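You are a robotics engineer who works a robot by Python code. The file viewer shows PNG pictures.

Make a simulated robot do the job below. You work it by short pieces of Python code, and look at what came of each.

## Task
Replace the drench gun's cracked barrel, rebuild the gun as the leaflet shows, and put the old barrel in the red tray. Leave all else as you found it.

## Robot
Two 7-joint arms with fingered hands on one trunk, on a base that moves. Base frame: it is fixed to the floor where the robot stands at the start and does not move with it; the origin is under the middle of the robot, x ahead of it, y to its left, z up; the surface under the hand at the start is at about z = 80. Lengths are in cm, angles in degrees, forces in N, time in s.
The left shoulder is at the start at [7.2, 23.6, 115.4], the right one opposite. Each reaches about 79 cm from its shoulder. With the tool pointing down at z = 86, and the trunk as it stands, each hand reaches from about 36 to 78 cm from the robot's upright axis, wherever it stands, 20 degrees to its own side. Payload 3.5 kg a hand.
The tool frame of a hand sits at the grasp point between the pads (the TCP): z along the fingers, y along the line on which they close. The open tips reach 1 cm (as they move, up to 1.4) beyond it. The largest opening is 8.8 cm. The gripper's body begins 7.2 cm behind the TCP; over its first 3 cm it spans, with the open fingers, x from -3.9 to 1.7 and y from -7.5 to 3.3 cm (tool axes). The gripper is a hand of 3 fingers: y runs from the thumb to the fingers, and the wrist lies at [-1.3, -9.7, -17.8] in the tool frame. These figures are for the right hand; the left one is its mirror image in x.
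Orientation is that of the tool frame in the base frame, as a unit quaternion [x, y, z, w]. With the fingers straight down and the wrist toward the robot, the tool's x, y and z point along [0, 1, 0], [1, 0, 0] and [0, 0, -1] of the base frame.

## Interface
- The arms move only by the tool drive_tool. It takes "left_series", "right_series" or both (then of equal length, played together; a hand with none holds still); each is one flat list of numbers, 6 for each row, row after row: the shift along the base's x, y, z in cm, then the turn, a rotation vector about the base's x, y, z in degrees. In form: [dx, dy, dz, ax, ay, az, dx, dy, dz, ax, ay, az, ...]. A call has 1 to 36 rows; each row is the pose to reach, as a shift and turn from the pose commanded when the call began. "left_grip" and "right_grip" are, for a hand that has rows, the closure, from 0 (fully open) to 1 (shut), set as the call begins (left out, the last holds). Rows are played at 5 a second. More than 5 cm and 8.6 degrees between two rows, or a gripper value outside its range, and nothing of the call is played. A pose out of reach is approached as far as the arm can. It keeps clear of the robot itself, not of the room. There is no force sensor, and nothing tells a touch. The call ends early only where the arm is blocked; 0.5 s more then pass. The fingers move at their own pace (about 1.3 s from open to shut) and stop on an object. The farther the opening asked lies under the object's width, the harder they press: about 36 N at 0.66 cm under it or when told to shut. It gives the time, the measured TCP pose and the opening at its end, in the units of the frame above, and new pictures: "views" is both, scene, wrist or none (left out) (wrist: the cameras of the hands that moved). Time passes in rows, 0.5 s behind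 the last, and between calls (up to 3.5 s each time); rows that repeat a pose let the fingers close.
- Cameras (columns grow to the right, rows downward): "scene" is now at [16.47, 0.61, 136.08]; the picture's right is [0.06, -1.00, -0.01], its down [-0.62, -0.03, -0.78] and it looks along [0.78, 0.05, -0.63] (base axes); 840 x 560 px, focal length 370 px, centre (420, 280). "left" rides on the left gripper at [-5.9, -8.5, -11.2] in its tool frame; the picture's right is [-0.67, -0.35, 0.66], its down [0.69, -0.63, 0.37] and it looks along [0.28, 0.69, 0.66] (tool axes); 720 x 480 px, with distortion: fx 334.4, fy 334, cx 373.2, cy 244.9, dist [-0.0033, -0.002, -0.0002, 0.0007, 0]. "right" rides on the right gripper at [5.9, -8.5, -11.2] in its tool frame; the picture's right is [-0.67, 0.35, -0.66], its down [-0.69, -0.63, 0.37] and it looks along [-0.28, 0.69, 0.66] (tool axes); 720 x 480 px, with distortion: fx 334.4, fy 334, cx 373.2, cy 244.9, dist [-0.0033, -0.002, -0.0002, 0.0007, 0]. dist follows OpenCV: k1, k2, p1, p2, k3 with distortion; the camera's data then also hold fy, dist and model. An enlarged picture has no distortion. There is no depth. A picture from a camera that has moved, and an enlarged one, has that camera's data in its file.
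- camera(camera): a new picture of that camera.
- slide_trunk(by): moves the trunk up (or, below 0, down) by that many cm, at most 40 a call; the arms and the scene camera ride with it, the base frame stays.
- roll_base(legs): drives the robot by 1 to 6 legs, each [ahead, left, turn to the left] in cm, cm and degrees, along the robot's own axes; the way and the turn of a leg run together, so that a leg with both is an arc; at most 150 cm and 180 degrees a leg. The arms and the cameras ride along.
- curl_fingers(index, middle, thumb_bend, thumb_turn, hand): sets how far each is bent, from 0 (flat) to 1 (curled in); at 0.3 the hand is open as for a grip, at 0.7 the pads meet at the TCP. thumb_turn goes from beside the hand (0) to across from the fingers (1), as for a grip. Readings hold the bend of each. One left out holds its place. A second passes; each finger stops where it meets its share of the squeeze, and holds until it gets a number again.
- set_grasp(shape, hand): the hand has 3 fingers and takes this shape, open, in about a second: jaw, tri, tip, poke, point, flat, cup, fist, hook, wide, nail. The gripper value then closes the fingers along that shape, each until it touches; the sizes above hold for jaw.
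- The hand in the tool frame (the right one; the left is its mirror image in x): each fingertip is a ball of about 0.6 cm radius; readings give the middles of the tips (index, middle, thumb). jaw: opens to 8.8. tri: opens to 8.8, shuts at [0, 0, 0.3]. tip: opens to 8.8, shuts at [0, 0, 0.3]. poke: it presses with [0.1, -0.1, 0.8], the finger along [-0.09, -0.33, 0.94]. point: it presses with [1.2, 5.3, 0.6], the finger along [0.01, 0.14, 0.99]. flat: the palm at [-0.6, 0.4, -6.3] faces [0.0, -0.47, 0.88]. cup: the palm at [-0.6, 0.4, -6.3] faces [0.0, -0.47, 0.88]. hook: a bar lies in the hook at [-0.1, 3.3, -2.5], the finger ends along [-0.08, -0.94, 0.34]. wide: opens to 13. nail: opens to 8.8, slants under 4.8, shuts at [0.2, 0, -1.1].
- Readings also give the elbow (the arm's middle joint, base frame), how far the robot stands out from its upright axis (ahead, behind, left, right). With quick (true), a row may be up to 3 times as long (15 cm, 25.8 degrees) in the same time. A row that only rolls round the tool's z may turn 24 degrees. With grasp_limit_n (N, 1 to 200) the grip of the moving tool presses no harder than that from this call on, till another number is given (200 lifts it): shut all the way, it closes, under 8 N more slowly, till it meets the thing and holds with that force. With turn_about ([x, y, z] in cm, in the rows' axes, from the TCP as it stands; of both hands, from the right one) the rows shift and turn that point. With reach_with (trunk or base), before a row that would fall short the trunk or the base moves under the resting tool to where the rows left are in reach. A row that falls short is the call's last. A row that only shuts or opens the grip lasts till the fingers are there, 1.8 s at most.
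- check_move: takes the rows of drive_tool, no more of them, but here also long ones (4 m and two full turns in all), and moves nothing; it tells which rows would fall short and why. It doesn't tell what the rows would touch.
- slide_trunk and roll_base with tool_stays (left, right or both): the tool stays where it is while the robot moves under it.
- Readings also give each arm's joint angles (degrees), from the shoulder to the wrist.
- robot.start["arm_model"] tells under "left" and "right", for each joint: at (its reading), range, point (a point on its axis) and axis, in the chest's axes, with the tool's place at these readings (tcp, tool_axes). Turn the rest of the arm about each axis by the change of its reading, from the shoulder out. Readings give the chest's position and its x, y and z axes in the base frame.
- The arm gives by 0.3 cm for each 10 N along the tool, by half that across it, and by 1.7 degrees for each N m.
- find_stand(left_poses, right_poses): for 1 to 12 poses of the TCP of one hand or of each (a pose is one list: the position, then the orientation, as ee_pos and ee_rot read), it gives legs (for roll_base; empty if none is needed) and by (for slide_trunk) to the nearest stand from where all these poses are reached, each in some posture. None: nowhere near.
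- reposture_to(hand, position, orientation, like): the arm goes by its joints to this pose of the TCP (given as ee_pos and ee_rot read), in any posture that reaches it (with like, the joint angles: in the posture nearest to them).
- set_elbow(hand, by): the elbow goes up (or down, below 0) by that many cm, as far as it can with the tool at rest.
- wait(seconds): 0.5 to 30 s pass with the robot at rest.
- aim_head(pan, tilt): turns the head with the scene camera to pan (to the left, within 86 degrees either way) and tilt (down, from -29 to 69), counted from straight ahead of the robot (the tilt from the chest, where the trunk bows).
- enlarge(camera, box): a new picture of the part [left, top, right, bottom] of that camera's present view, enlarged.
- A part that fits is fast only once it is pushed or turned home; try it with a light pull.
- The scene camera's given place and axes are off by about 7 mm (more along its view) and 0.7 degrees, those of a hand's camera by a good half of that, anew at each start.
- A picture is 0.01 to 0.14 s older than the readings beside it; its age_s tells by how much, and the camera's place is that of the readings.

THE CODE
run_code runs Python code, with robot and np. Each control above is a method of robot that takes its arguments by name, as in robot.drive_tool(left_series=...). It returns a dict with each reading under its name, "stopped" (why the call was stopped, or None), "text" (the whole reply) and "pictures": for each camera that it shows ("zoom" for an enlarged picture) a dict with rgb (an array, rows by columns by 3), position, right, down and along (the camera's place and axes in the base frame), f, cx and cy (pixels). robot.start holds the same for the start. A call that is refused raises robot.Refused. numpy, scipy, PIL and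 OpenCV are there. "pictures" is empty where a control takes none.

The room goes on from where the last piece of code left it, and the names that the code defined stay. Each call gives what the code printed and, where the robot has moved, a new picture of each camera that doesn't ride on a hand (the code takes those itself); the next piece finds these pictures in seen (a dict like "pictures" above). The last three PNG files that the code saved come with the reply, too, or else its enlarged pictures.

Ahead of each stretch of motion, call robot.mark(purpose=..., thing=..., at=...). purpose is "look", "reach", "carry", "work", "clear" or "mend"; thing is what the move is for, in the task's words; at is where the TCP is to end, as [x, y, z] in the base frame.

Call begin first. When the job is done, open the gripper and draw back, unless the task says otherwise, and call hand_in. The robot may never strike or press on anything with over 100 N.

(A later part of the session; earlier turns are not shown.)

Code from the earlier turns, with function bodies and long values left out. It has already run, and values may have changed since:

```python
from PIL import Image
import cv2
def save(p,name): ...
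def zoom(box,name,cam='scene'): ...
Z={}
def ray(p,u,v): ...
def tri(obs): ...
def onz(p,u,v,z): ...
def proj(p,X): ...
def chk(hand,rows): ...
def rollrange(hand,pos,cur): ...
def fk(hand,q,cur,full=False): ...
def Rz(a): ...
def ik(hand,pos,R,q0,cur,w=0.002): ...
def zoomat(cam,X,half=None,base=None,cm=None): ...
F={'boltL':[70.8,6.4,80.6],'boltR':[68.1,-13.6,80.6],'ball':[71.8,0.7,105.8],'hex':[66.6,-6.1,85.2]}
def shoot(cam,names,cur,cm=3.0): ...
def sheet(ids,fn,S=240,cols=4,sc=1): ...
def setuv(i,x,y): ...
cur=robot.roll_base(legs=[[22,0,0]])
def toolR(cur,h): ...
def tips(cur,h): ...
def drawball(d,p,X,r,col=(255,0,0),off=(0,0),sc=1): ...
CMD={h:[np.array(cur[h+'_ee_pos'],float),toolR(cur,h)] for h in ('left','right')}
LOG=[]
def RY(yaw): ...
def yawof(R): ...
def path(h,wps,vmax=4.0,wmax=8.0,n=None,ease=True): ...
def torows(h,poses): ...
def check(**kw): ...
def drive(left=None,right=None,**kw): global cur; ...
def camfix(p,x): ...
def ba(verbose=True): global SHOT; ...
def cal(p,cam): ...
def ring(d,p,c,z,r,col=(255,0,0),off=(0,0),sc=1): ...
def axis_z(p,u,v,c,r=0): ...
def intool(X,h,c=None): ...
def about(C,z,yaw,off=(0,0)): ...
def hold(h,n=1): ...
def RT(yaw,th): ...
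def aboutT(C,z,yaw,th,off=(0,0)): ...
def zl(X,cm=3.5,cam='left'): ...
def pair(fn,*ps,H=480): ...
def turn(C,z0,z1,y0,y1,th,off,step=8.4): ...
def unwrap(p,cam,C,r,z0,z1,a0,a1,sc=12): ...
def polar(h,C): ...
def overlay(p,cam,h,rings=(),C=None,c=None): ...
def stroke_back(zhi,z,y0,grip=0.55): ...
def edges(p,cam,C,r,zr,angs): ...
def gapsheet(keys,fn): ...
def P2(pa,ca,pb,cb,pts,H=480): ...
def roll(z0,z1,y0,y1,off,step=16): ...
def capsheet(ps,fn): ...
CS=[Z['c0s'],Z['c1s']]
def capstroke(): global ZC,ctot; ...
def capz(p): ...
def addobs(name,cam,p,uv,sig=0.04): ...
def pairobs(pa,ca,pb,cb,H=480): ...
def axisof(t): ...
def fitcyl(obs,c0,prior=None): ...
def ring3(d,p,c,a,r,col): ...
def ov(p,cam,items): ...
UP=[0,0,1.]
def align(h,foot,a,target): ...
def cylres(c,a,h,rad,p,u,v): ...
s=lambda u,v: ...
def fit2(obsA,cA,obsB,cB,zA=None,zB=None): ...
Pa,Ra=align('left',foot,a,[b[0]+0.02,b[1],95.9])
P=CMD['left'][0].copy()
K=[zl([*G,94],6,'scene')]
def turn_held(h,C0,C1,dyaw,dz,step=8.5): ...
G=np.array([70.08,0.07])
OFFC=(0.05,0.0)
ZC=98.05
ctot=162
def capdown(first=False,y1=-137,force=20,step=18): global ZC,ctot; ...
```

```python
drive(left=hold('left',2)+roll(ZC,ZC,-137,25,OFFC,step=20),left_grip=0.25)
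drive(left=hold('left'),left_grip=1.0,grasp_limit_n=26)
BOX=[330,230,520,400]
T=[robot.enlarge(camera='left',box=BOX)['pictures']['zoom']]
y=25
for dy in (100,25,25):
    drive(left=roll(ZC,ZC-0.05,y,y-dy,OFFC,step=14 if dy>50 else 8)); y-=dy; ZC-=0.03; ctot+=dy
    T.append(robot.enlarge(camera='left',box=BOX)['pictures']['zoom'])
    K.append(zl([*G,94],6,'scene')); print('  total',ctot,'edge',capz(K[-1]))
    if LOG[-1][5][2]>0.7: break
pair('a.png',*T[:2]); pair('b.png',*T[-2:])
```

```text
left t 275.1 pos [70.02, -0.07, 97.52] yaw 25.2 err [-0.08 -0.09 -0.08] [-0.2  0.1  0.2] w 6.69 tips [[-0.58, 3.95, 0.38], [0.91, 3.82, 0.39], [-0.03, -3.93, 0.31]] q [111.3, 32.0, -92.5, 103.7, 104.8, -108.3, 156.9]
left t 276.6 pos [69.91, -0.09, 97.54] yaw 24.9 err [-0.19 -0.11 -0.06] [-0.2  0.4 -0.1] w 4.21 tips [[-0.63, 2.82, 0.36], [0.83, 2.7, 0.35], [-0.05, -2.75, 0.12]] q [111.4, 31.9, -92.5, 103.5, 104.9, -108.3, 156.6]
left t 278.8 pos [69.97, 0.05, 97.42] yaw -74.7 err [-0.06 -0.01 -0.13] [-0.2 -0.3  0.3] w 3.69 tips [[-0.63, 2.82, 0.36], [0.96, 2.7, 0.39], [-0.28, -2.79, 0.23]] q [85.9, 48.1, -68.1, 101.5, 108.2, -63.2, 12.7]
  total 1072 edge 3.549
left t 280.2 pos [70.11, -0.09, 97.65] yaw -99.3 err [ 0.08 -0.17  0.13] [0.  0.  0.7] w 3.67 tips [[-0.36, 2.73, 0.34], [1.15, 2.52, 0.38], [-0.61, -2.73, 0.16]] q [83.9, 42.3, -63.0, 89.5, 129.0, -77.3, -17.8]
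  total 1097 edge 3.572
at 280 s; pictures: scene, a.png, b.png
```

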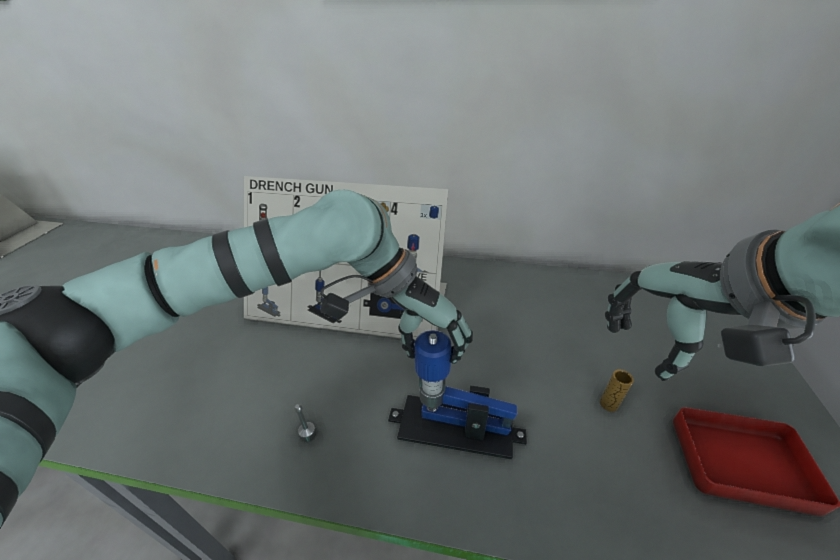

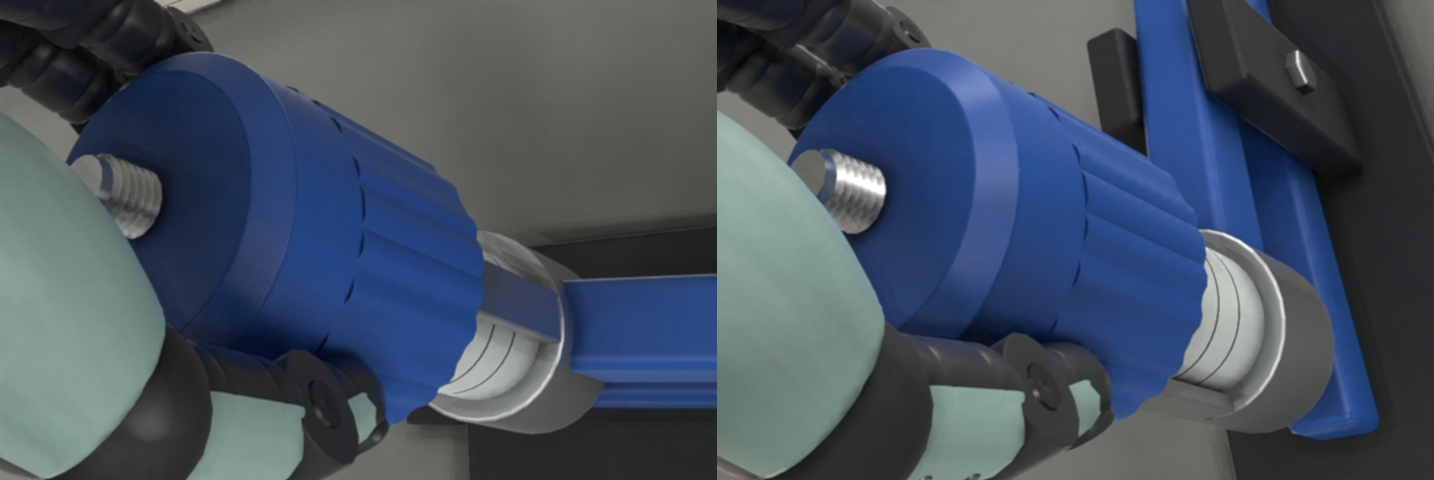

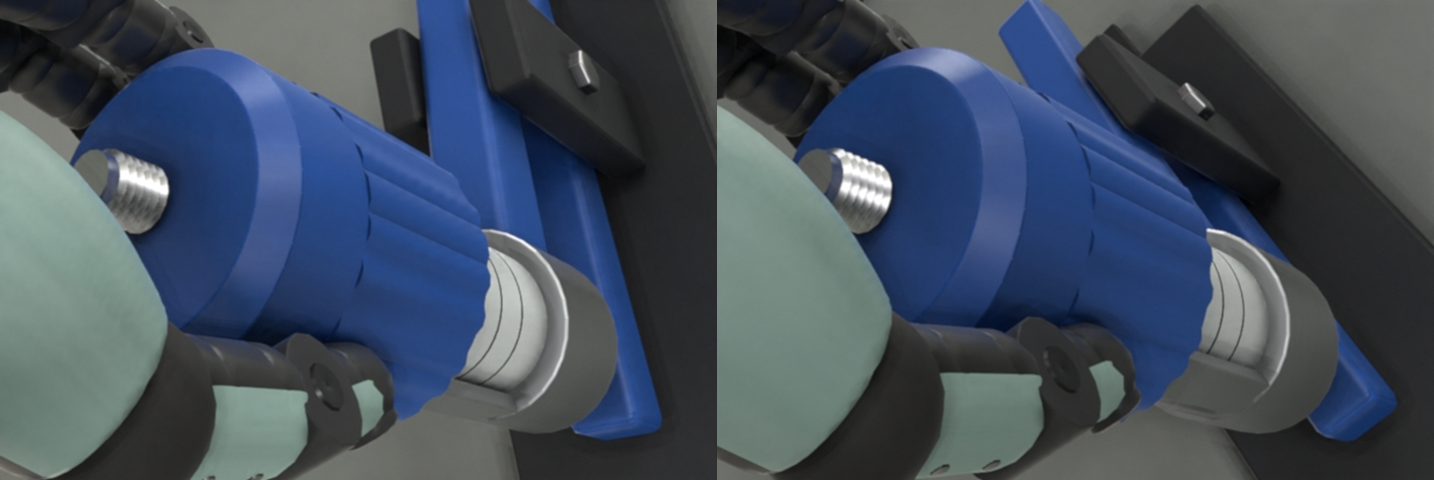

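```python
def flutes(ps,fn):
    rows=[]
    for p in ps:
        u=unwrap(p,'scene',(70.03,0.09),2.45,96.9,98.5,125,235,sc=16)
        rows.append(np.clip((u/255.)**0.7*300,0,255).astype('u1'))
    Image.fromarray(np.vstack(rows)).save(fn)
flutes([Z['sp_s'],K[-2],K[-1]],'a.png')
```

```text
at 280 s; pictures: a.png
```

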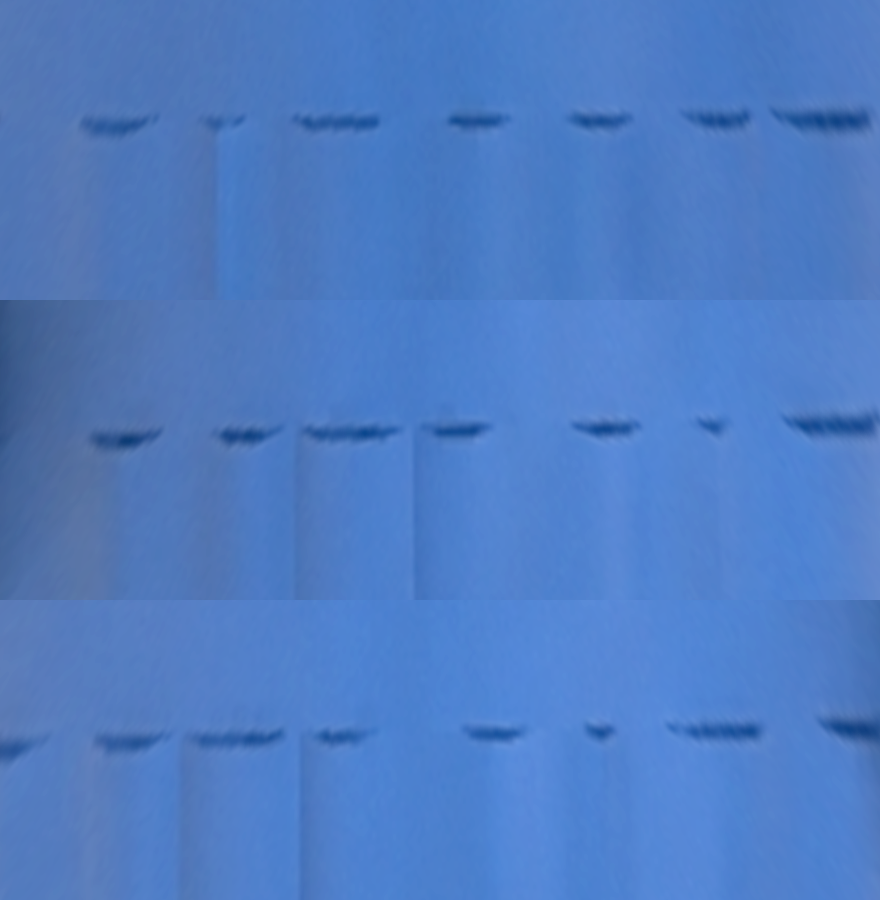

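```python
drive(left=roll(ZC,ZC-0.02,y,y-20,OFFC,step=7)); y-=20; ctot+=20
K.append(zl([*G,94],6,'scene')); print(capz(K[-1]))
flutes(K[-3:],'a.png'); pair('b.png',zl([*G,96],5),K[-1])
```

```text
left t 281.4 pos [69.67, 0.06, 97.61] yaw -118.7 err [-0.37 -0.04  0.09] [-0.1  0.1  1.3] w 3.56 tips [[-0.4, 2.63, 0.25], [0.98, 2.63, 0.51], [-0.79, -2.65, 0.26]] q [84.8, 36.4, -61.4, 78.9, 142.4, -93.4, -34.0]
3.584
at 281 s; pictures: scene, a.png, b.png
```

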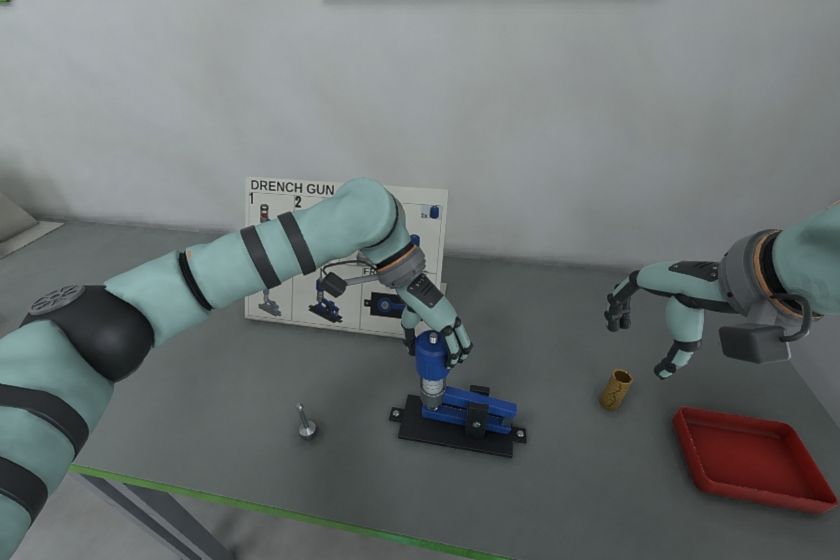

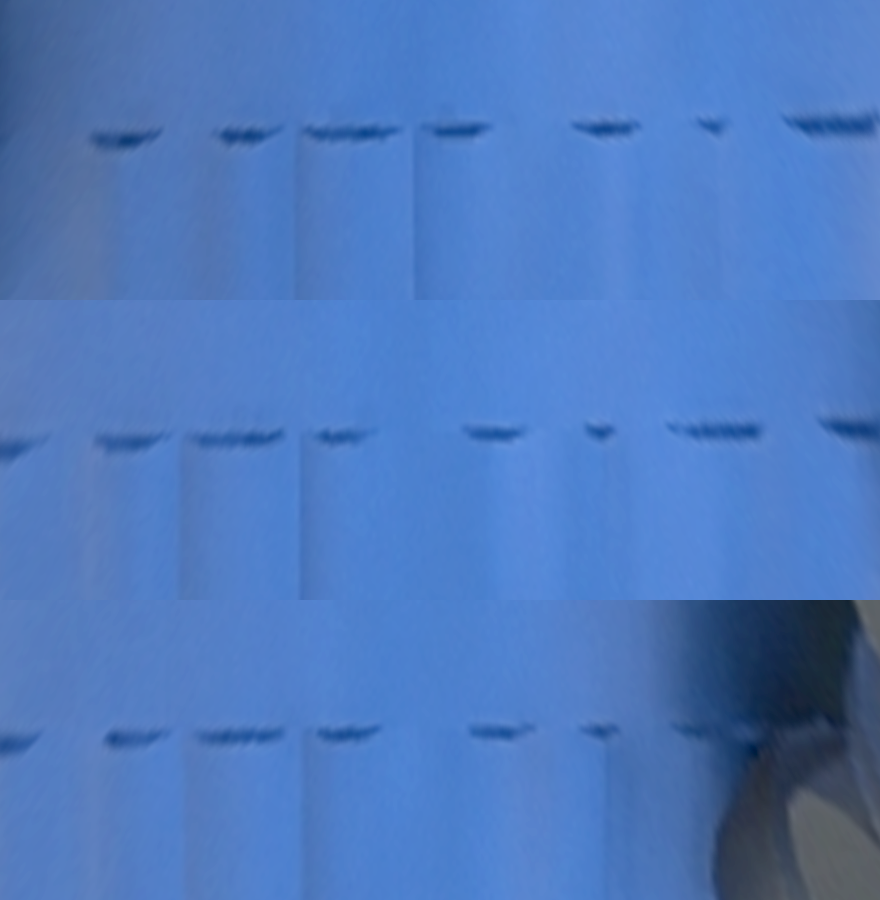

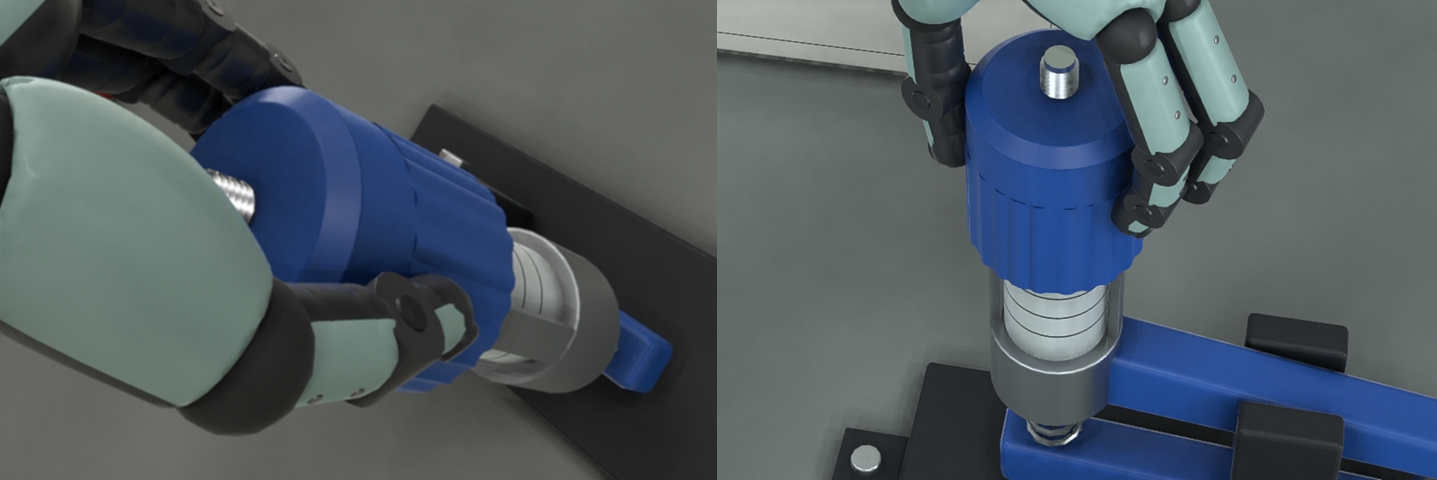

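```python
robot.mark(purpose='clear',thing="drench gun's cap",at=[*G,103])
P=CMD['left'][0].copy()
drive(left=[(P,RY(-116))]*2+path('left',[(P+[0,0,5.5],RY(-112))],n=3),left_grip=0.25)
NZ=F['nz'][:2].copy(); TH=10; OFFH=(0.02,0.0)
robot.mark(purpose='reach',thing="drench gun's nozzle",at=[*NZ,81.5])
NC=NZ+[0.12,0.0]
L=path('left',[([69,8,102.5],RT(-93,3)),([67.6,18,95.5],RT(-72,8)),aboutT(NC,90,-65,TH,OFFH),aboutT(NC,83,-65,TH,OFFH),aboutT(NC,81.7,-65,TH,OFFH)],vmax=3.5)
check(left=L)
drive(left=L,left_grip=0.5)
Z['p0l']=zl([*NZ,83.5],4.5); Z['p0s']=zl([*NZ,83.5],5,'scene'); pair('a.png',Z['p0l'],Z['p0s'])
Z['p0g']=zl([*G,97],5,'scene'); pair('b.png',Z['sp_s'],zl([*F['sp'][:2],100],3,'scene'))
```

```text
left t 282.9 pos [70.02, 0.08, 102.88] yaw -111.9 err [-0.02 -0.02 -0.14] [ 0.6 -0.1  0.1] w 6.58 tips [[-0.54, 3.93, 0.33], [0.92, 3.82, 0.21], [-0.13, -3.94, 0.17]] q [90.1, 39.6, -60.5, 81.3, 143.8, -92.6, -24.9]
['every row is in reach']
left t 286.1 pos [67.12, 19.98, 81.82] yaw -65.3 err [-0.16 -0.13  0.12] [ 0.   0.2 -0.3] w 4.28 tips [[-0.48, 2.79, 0.33], [0.96, 2.81, 0.34], [0.09, -2.81, 0.28]] q [54.7, 68.3, -63.9, 100.3, 118.4, -51.6, -19.7]
at 286 s; pictures: scene, a.png, b.png
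```

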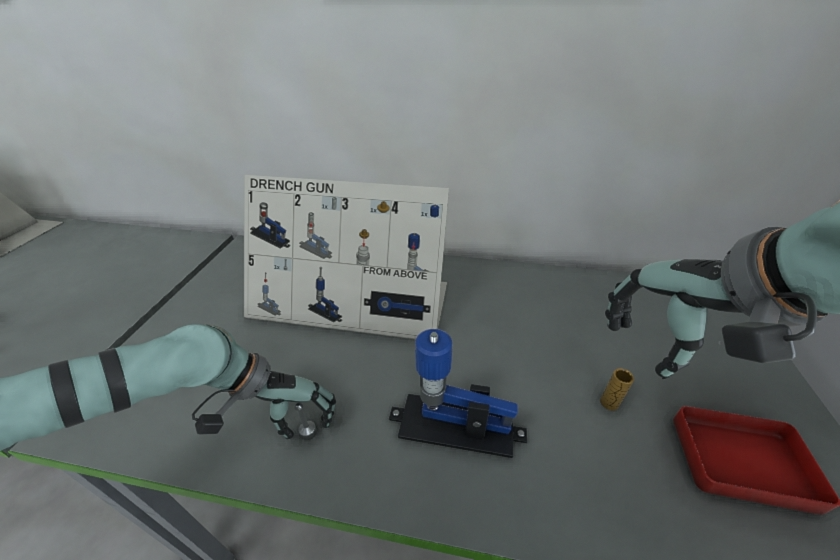

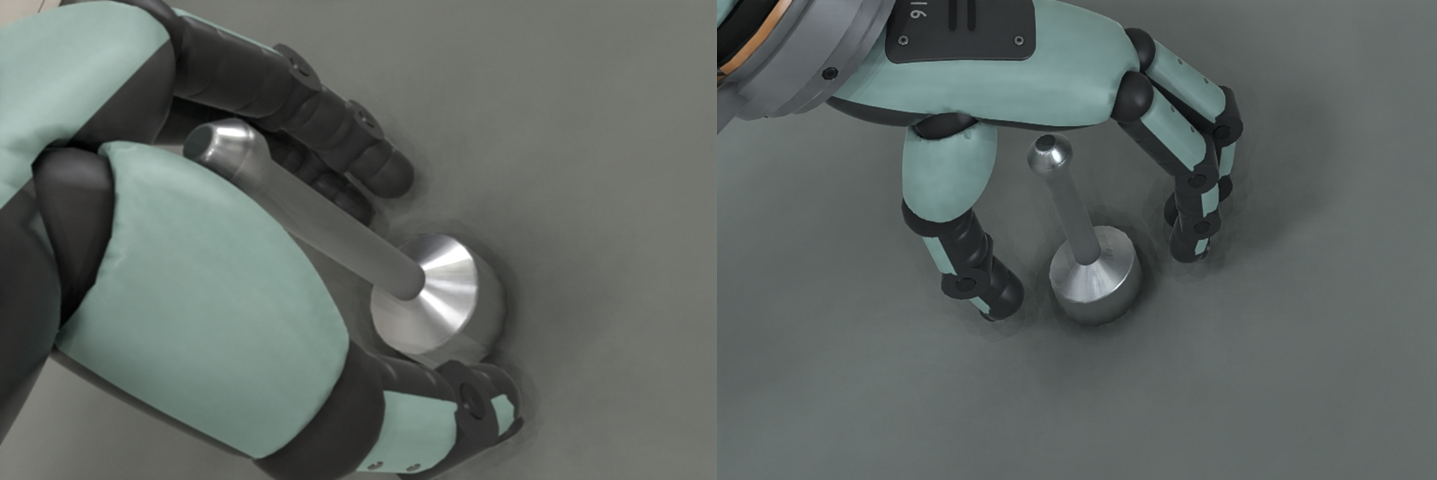

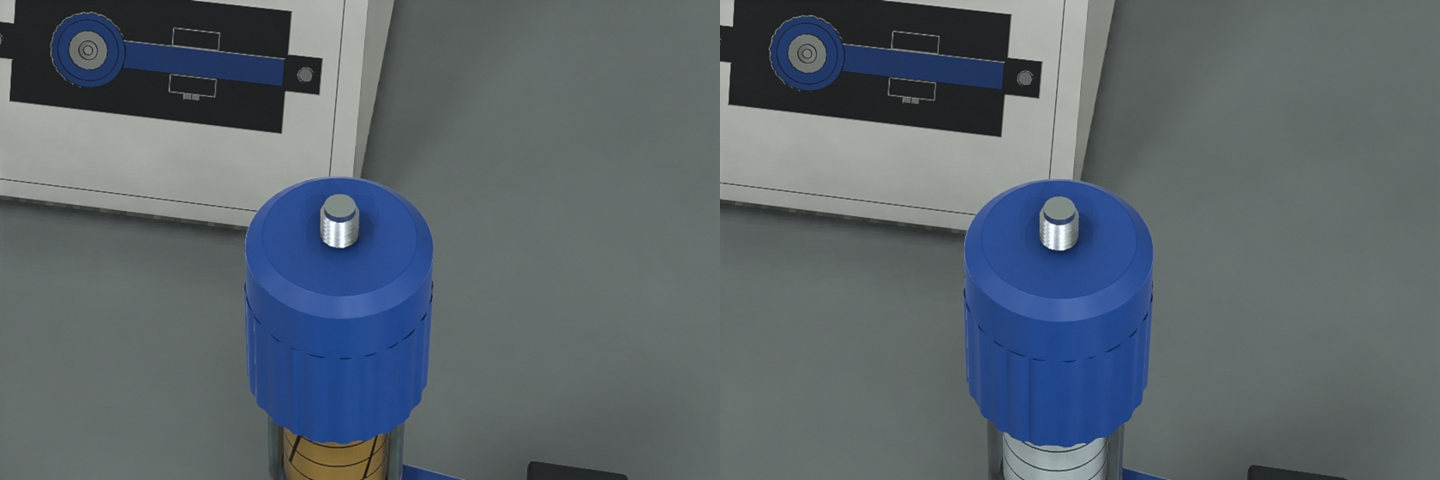

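```python
res=P2(Z['p0l'],'left',Z['p0s'],'scene',[((198,143),(1044,145)),((424,285),(1091,264))])
for r in res: print(r,intool(r[0],'left'))
d=res[1][0]-np.array(cur['left_ee_pos']); print('untilted',(d@RY(-65)).round(2))
P=CMD['left'][0]+[0.05,0.12,-0.27]
drive(left=[(P,RT(-65,TH))],left_grip=0.6)
drive(left=hold('left'),left_grip=1.0,grasp_limit_n=12); polar('left',NZ)
Z['p1l']=zl([*NZ,83.5],4.5); Z['p1s']=zl([*NZ,83.5],5,'scene'); pair('a.png',Z['p1l'],Z['p1s'])
```

```text
(array([67.13, 20.16, 87.84]), [0.04, 0.04]) [-0.98 -0.17 -5.94]
(array([67.02, 20.09, 81.47]), [0.05, 0.05]) [ 0.02 -0.14  0.35]
untilted [-0.04 -0.14  0.35]
left t 286.8 pos [67.19, 20.12, 81.49] yaw -65.3 err [-0.14 -0.11  0.06] [ 0.   0.2 -0.3] w 3.35 tips [[-0.53, 2.09, 0.3], [0.87, 2.42, 0.13], [-0.16, -1.74, 0.26]] q [54.3, 68.2, -63.8, 99.9, 118.5, -51.4, -20.5]
left t 288.0 pos [67.18, 20.13, 81.48] yaw -65.3 err [-0.15 -0.1   0.05] [ 0.   0.2 -0.3] w 2.14 tips [[-0.51, 1.53, 0.26], [0.91, 1.54, 0.31], [0.07, -1.68, 0.28]] q [54.3, 68.2, -63.8, 99.9, 118.5, -51.4, -20.4]
  tips r [1.61 1.75 1.69] ang [-20.  29. 179.] z [81.31 81.01 81.2 ]
at 288 s; pictures: scene, a.png
```

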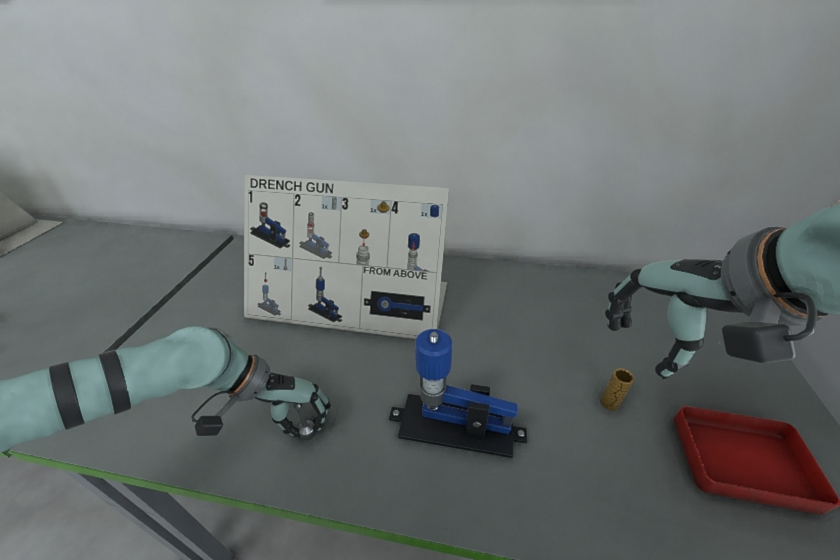

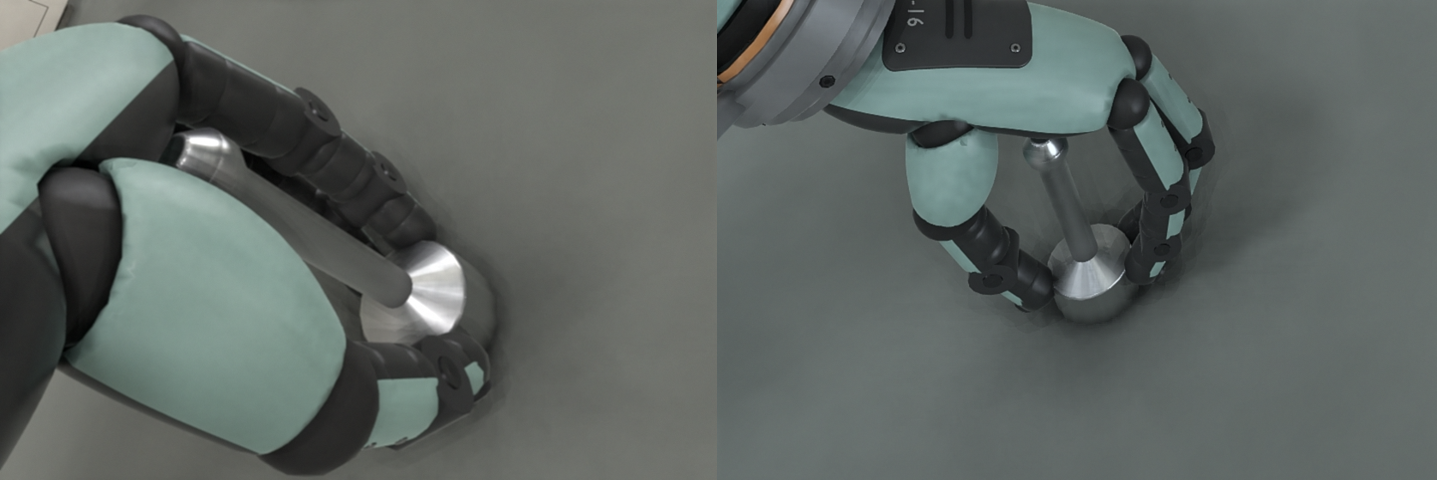

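```python
robot.mark(purpose='carry',thing="drench gun's nozzle",at=[*G,101.7])
P=CMD['left'][0].copy(); YZ=-60
Pg,Rg=aboutT((70.15,0.09),103.0,YZ,TH,(0.0,-0.05))
L=path('left',[(P+[0,0,3],RT(-65,TH)),([68,16,96],RT(-64,TH)),([69.6,6,104],RT(-61,TH)),(Pg+[0,0.6,1.3],Rg),(Pg,Rg)],vmax=3.5)
drive(left=L)
Z['q0l']=zl([*G,103.5],4.5); Z['q0s']=zl([*G,104],4,'scene'); Z['q0r']=zl([*G,104],4.5,'right'); pair('a.png',Z['q0l'],Z['q0r']); save(Z['q0s'],'b.png')
```

```text
left t 291.3 pos [70.16, -0.01, 103.09] yaw -60.0 err [-0.02 -0.06  0.09] [ 0.   0.6 -0. ] w 1.94 tips [[-0.47, 1.41, 0.26], [0.91, 1.54, 0.31], [0.0, -1.62, 0.22]] q [92.6, 50.8, -68.2, 100.0, 115.9, -65.1, 29.7]
at 291 s; pictures: scene, a.png, b.png
```

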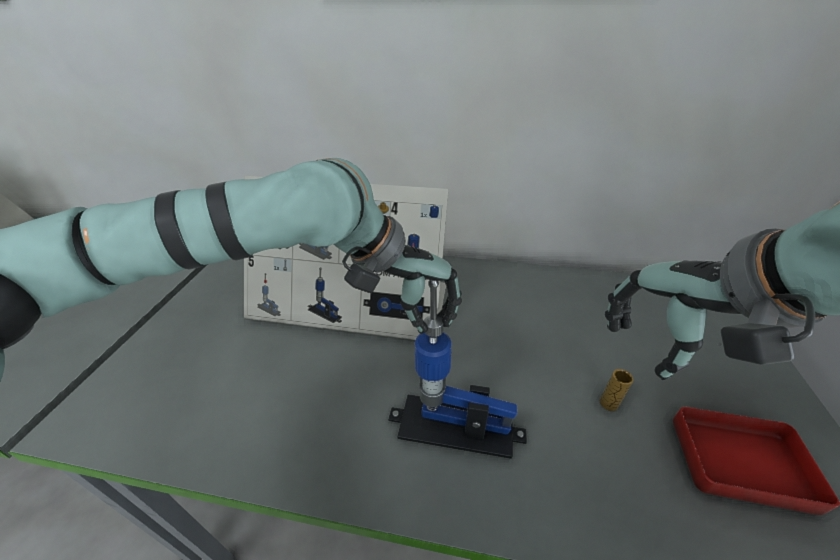

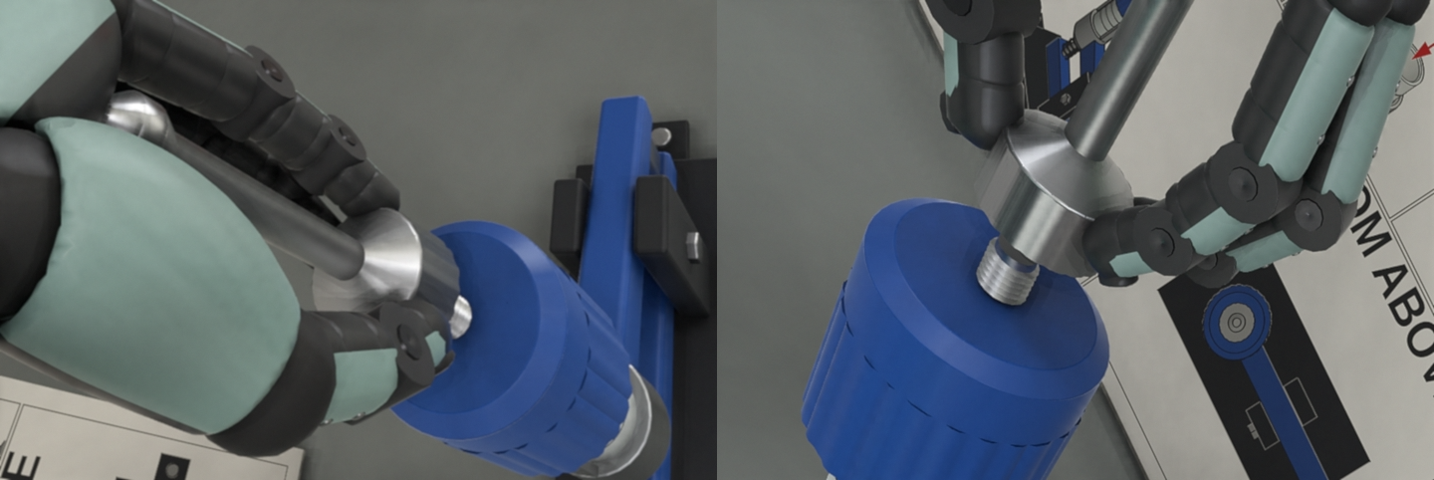

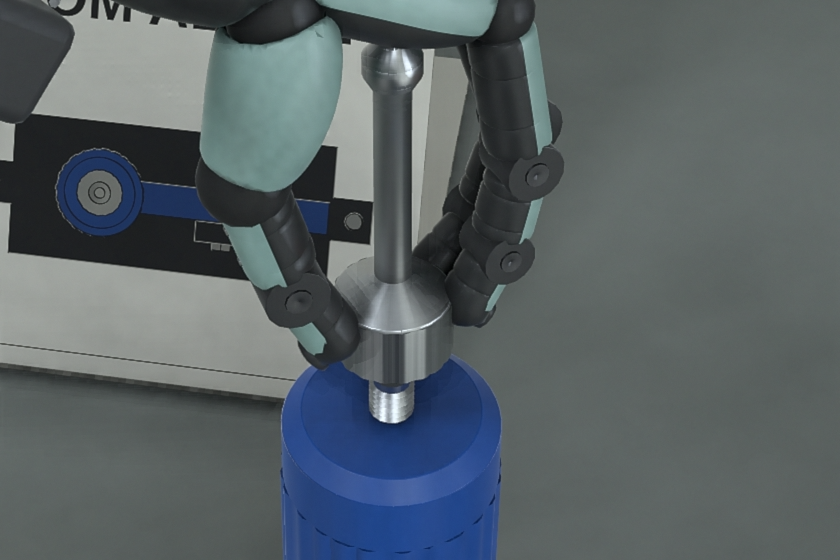

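```python
o=pairobs(Z['q0l'],'left',Z['q0r'],'right'); S=cal(Z['q0s'],'scene'); s=lambda u,v:(S,u,v)
A=[(0,1.3,q) for q in (o(421,262),o(385,209),o(313,290),o(1005,142),o(1050,196),o(1040,110),o(1130,190),s(394,334),s(452,293),s(375,257))]+[(-1.4,1.3,q) for q in (o(459,272),o(977,190),o(1020,252),o(1070,276),s(392,384))]+[(0.6,0.39,q) for q in (o(364,258),o(1090,161),s(394,283))]+[(None,0.39,q) for q in (o(270,188),o(185,142),o(1072,112),o(1133,0),o(1112,145),o(1188,10),s(373,120),s(412,120),s(375,260),s(412,260))]+[(6.0,0,s(392.5,68)),(6.0,0,o(137,118))]
B=[(0,0.5,q) for q in (o(472,315),o(1005,305),o(977,275),s(391,424))]+[(None,0.5,s(369,402)),(None,0.5,s(414,402))]+[(0,2.0,q) for q in (o(541,315),o(460,412),o(890,250),o(1010,367),o(1085,350),s(391,479),s(301,412),s(482,412))]+[(-0.42,2.42,q) for q in (o(566,320),o(470,221),o(863,245),o(1020,398),o(1109,355),s(391,505),s(281,425),s(501,425))]
c,a,b=fit2(A,np.array([70,0,103]),B,np.array([70,0.1,99.7]),None,99.72); foot=c-1.4*a; print('foot',foot.round(2),intool(c,'left'))
items=[(c,a,1.3,(255,0,0)),(foot,a,1.3,(255,0,0)),(c+6*a,a,.6,(255,0,0)),(b,UP,2.0,(0,255,0)),(b,UP,.5,(0,255,0))]
pair('a.png',ov(Z['q0l'],'left',items),ov(Z['q0r'],'right',items)); save(ov(Z['q0s'],'scene',items),'b.png')
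```

```text
A [ 70.36   0.11 102.97] tilt [2.9 0. ] B [70.02  0.08 99.72] cam shifts [ 0.02 -0.02  0.11 -0.04 -0.03  0.06  0.03  0.05 -0.07] rms 0.045
foot [ 70.29   0.11 101.57] [0.25 0.   0.07]
at 291 s; pictures: a.png, b.png
```

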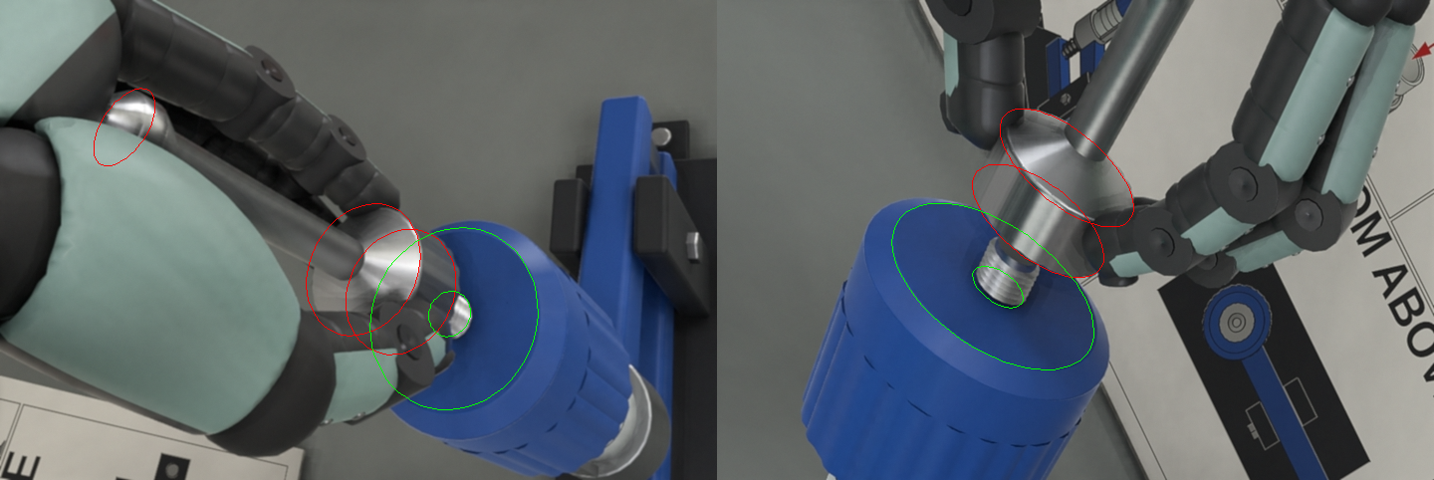

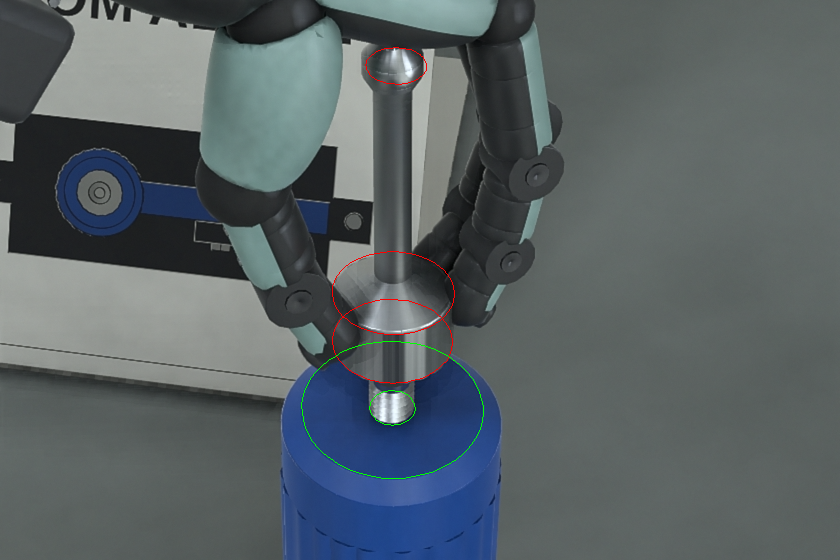

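```python
Pa,Ra=align('left',foot,a,[b[0],b[1],100.9])
drive(left=[(Pa+[0,0,0.5],Ra),(Pa+[0,0,0.2],Ra),(Pa,Ra)])
Z['q1l']=zl([*G,102.5],4.5); Z['q1s']=zl([*G,103],4,'scene'); Z['q1r']=zl([*G,103],4.5,'right'); pair('a.png',Z['q1l'],Z['q1r']); save(Z['q1s'],'b.png')
```

```text
left t 292.3 pos [69.92, 0.01, 102.29] yaw -60.1 err [ 0.09 -0.01 -0.03] [ 0.2  0.5 -0.1] w 1.94 tips [[-0.47, 1.41, 0.26], [0.91, 1.54, 0.31], [0.0, -1.62, 0.22]] q [91.6, 51.6, -68.7, 103.4, 110.2, -62.7, 31.5]
at 292 s; pictures: scene, a.png, b.png
```

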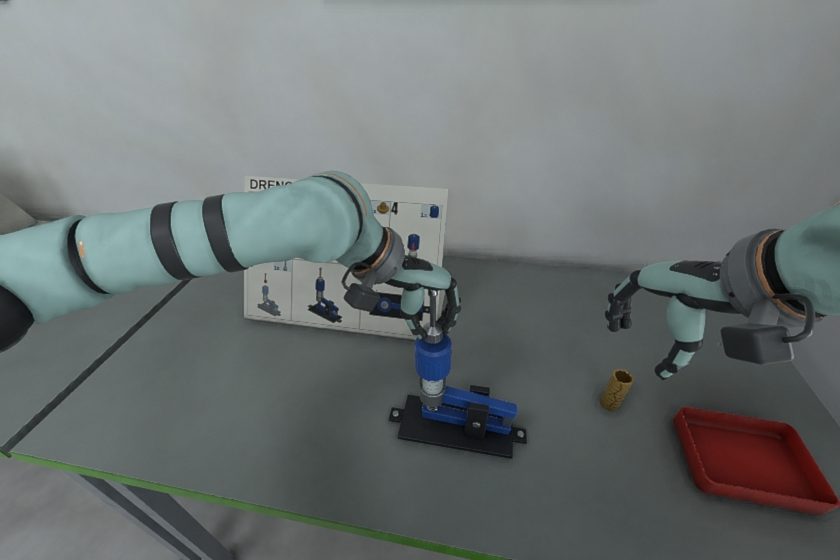

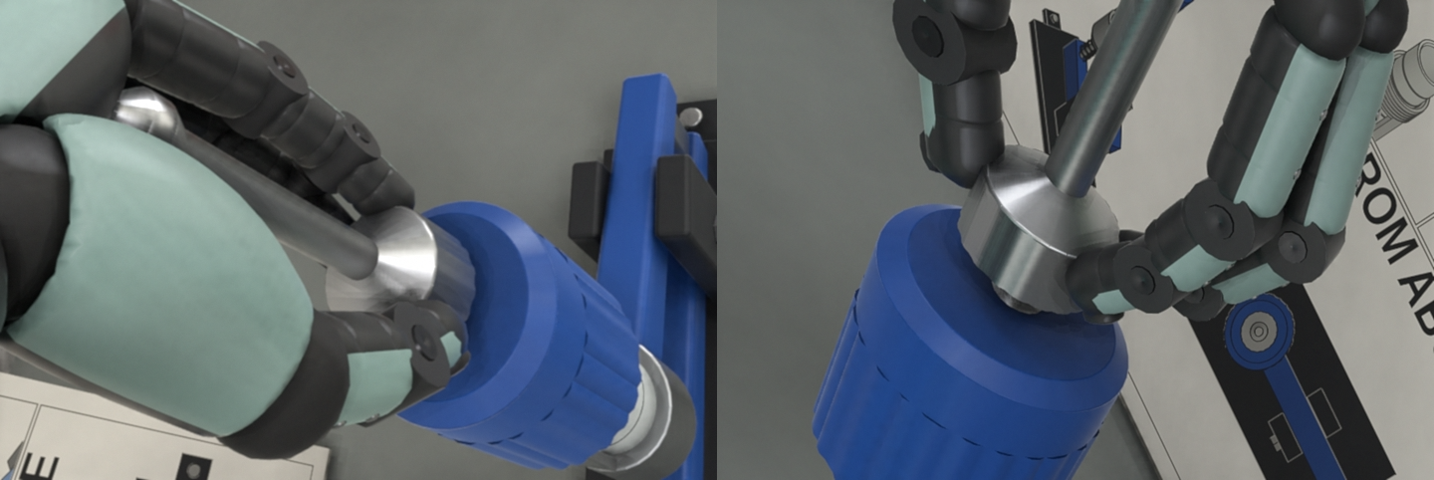

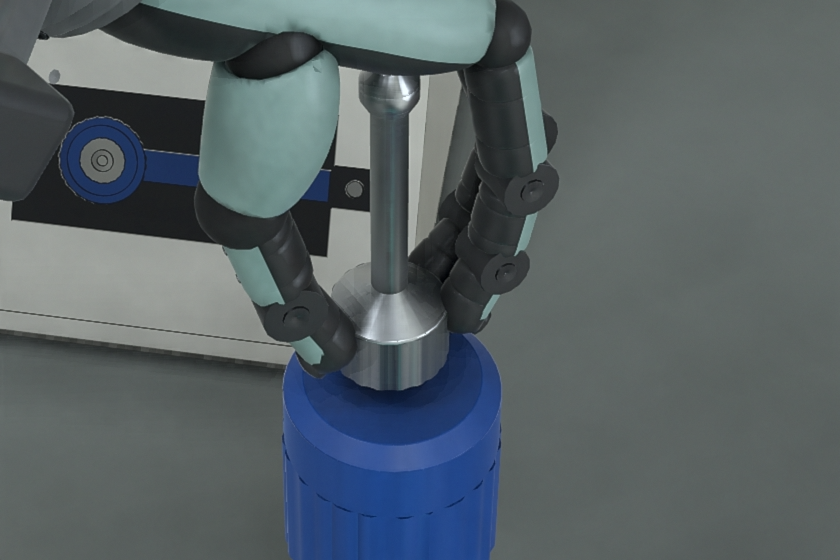

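```python
o=pairobs(Z['q1l'],'left',Z['q1r'],'right'); S=cal(Z['q1s'],'scene'); s=lambda u,v:(S,u,v)
A=[(0,1.3,q) for q in (o(436,262),o(400,207),o(327,290),o(987,177),o(1035,236),o(1022,146),o(1117,225),s(390,343),s(448,303),s(370,263))]+[(-1.4,1.3,q) for q in (o(475,275),o(959,225),o(1005,291),o(1055,314),s(390,390))]+[(0.6,0.39,q) for q in (o(378,257),o(1074,197),s(390,293))]+[(None,0.39,q) for q in (o(280,183),o(195,138),o(1053,150),o(1122,0),o(1095,182),o(1176,10),s(370,140),s(409,140),s(372,270),s(407,270))]+[(6.0,0,s(389.5,94)),(6.0,0,o(147,116))]
B=[(0,2.0,q) for q in (o(529,295),o(906,255),o(1020,377),o(1114,345),s(392,445),s(302,378),s(483,380))]+[(-0.42,2.42,q) for q in (o(555,305),o(470,202),o(877,250),o(1035,410),o(1128,362),s(392,472),s(283,393),s(502,393))]+[(0,0.5,o(1025,313))]
c,a,b=fit2(A,np.array([70,0,102.3]),B,np.array([70,0.1,99.7]),None,99.72); foot=c-1.4*a; print('foot',foot.round(2),intool(c,'left'))
items=[(c,a,1.3,(255,0,0)),(foot,a,1.3,(255,0,0)),(c+6*a,a,.6,(255,0,0)),(b,UP,2.0,(0,255,0)),(b,UP,.5,(0,255,0))]
pair('a.png',ov(Z['q1l'],'left',items),ov(Z['q1r'],'right',items))
```

```text
A [ 70.03   0.17 102.09] tilt [-0.1 -0. ] B [70.03  0.06 99.72] cam shifts [-0.   -0.    0.18  0.03  0.05 -0.07 -0.03 -0.05  0.07] rms 0.047
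foot [ 70.04   0.17 100.69] [ 0.2  -0.08  0.18]
at 292 s; pictures: a.png
```

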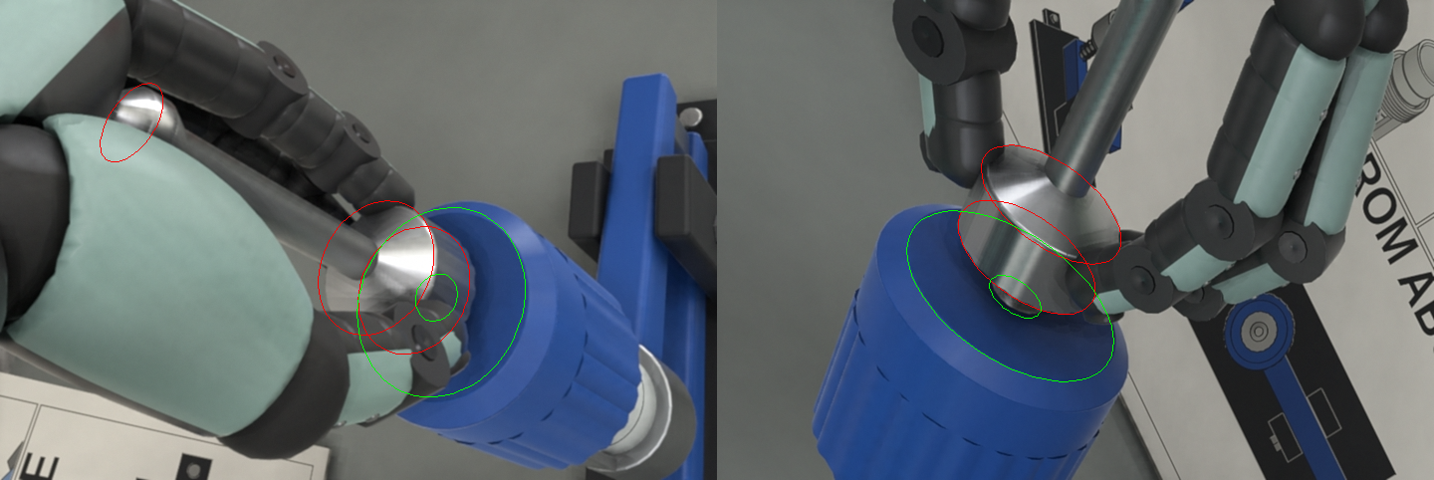

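```python
P=CMD['left'][0]+[0,-0.09,0]
drive(left=[(P+[0,0,dz],Ra) for dz in (-0.1,-0.4,-0.72)])
Z['q2s']=zl([*G,102],5,'scene')
G0=np.array([70.03,0.09])
def gapsheet(ps,fn):
    rows=[]
    for k,p in enumerate(ps):
        u=unwrap(p,'scene',G0,1.3,98.2,102.0,160,200,sc=4)
        u=cv2.resize(u,None,fx=2,fy=2); cv2.putText(u,str(k),(5,20),0,0.7,(255,0,0),2); rows.append(u)
    im=np.hstack(rows); Image.fromarray(np.clip((im/255.)**0.6*255,0,255).astype('u1')).save(fn)
gapsheet([Z['h0s'],Z['hs3'],Z['q2s']],'a.png')
pair('b.png',zl([*G,102],4.5),zl([*G,103],4.5,'right'))
```

```text
left t 293.2 pos [69.83, 0.03, 101.64] yaw -60.0 err [0.   0.1  0.04] [0.1 0.4 0.1] w 1.95 tips [[-0.47, 1.41, 0.26], [0.91, 1.54, 0.31], [0.0, -1.62, 0.22]] q [91.1, 51.3, -69.0, 103.5, 109.4, -62.2, 31.5]
at 293 s; pictures: scene, a.png, b.png
```

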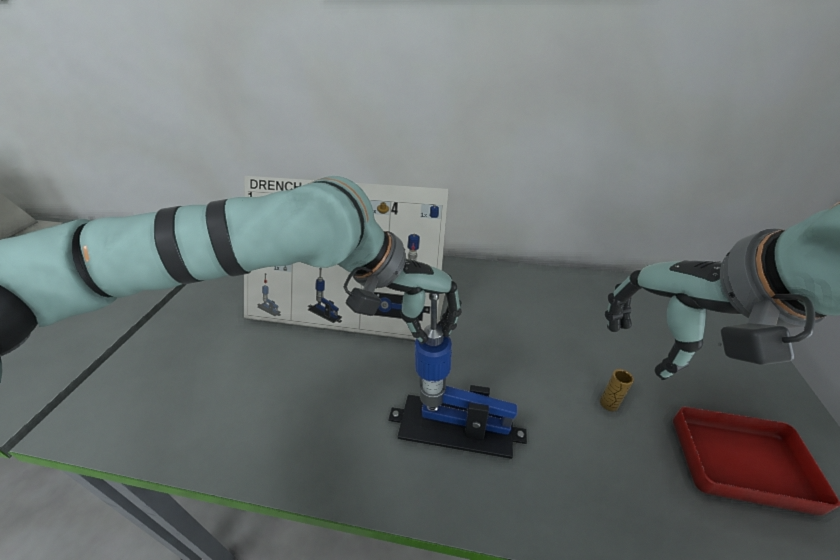

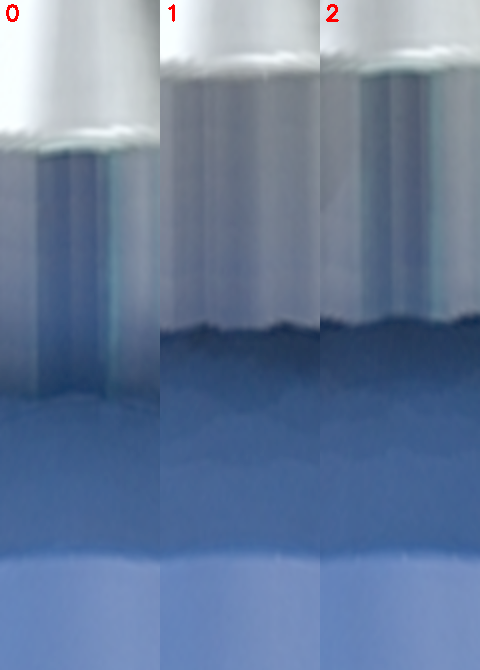

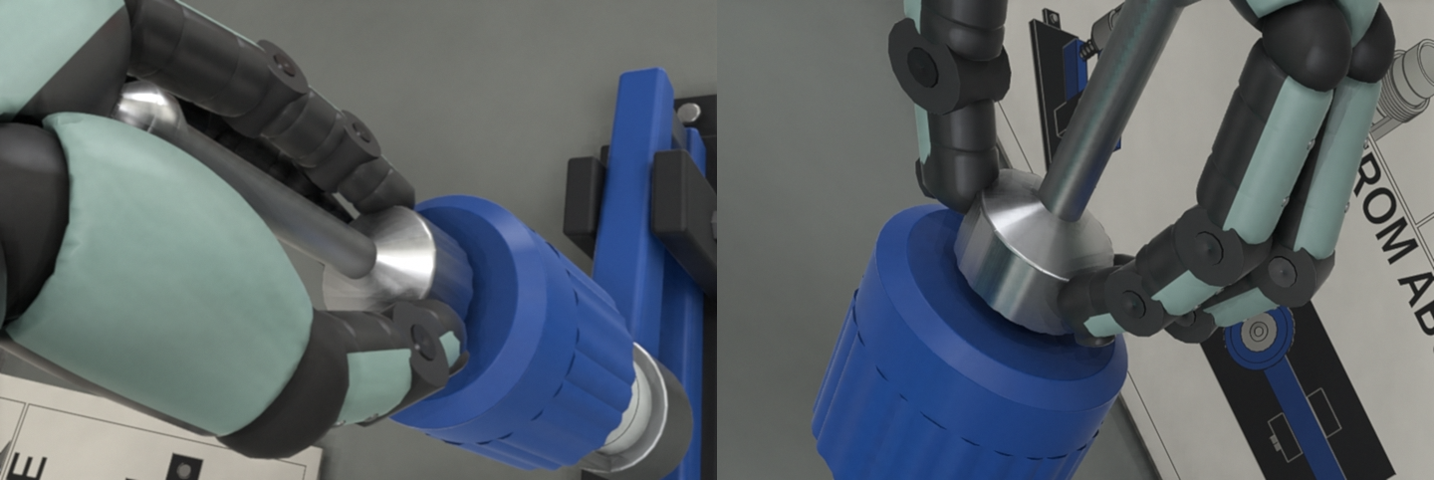

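```python
robot.mark(purpose='work',thing="drench gun's nozzle",at=[*G,101.3])
L=turn_held('left',(70.0,0.03),(70.06,0.06),-66,-0.12); check(left=L)
drive(left=L); polar('left',G0); ntot=66
N=[Z['q2s'],zl([*G,102],5,'scene')]
gapsheet([Z['h0s']]+N,'a.png'); pair('b.png',zl([*G,102],4.5),N[-1])
TH=12
check(left=[aboutT(G,101.6,yy,TH,OFFH) for yy in list(range(-120,31,10))+list(range(20,-131,-10))])
```

```text
['every row is in reach']
left t 295.1 pos [69.77, 0.18, 101.69] yaw -126.3 err [-0.13  0.    0.21] [ 0.3 -0.2 -0.2] w 1.88 tips [[-0.47, 1.41, 0.26], [0.91, 1.54, 0.31], [0.0, -1.62, 0.22]] q [91.3, 31.1, -61.1, 66.1, 158.7, -112.7, -30.2]
  tips r [1.68 1.74 1.56] ang [-27.  20. 191.] z [101.52 101.29 101.44]
['every row is in reach']
at 295 s; pictures: scene, a.png, b.png
```

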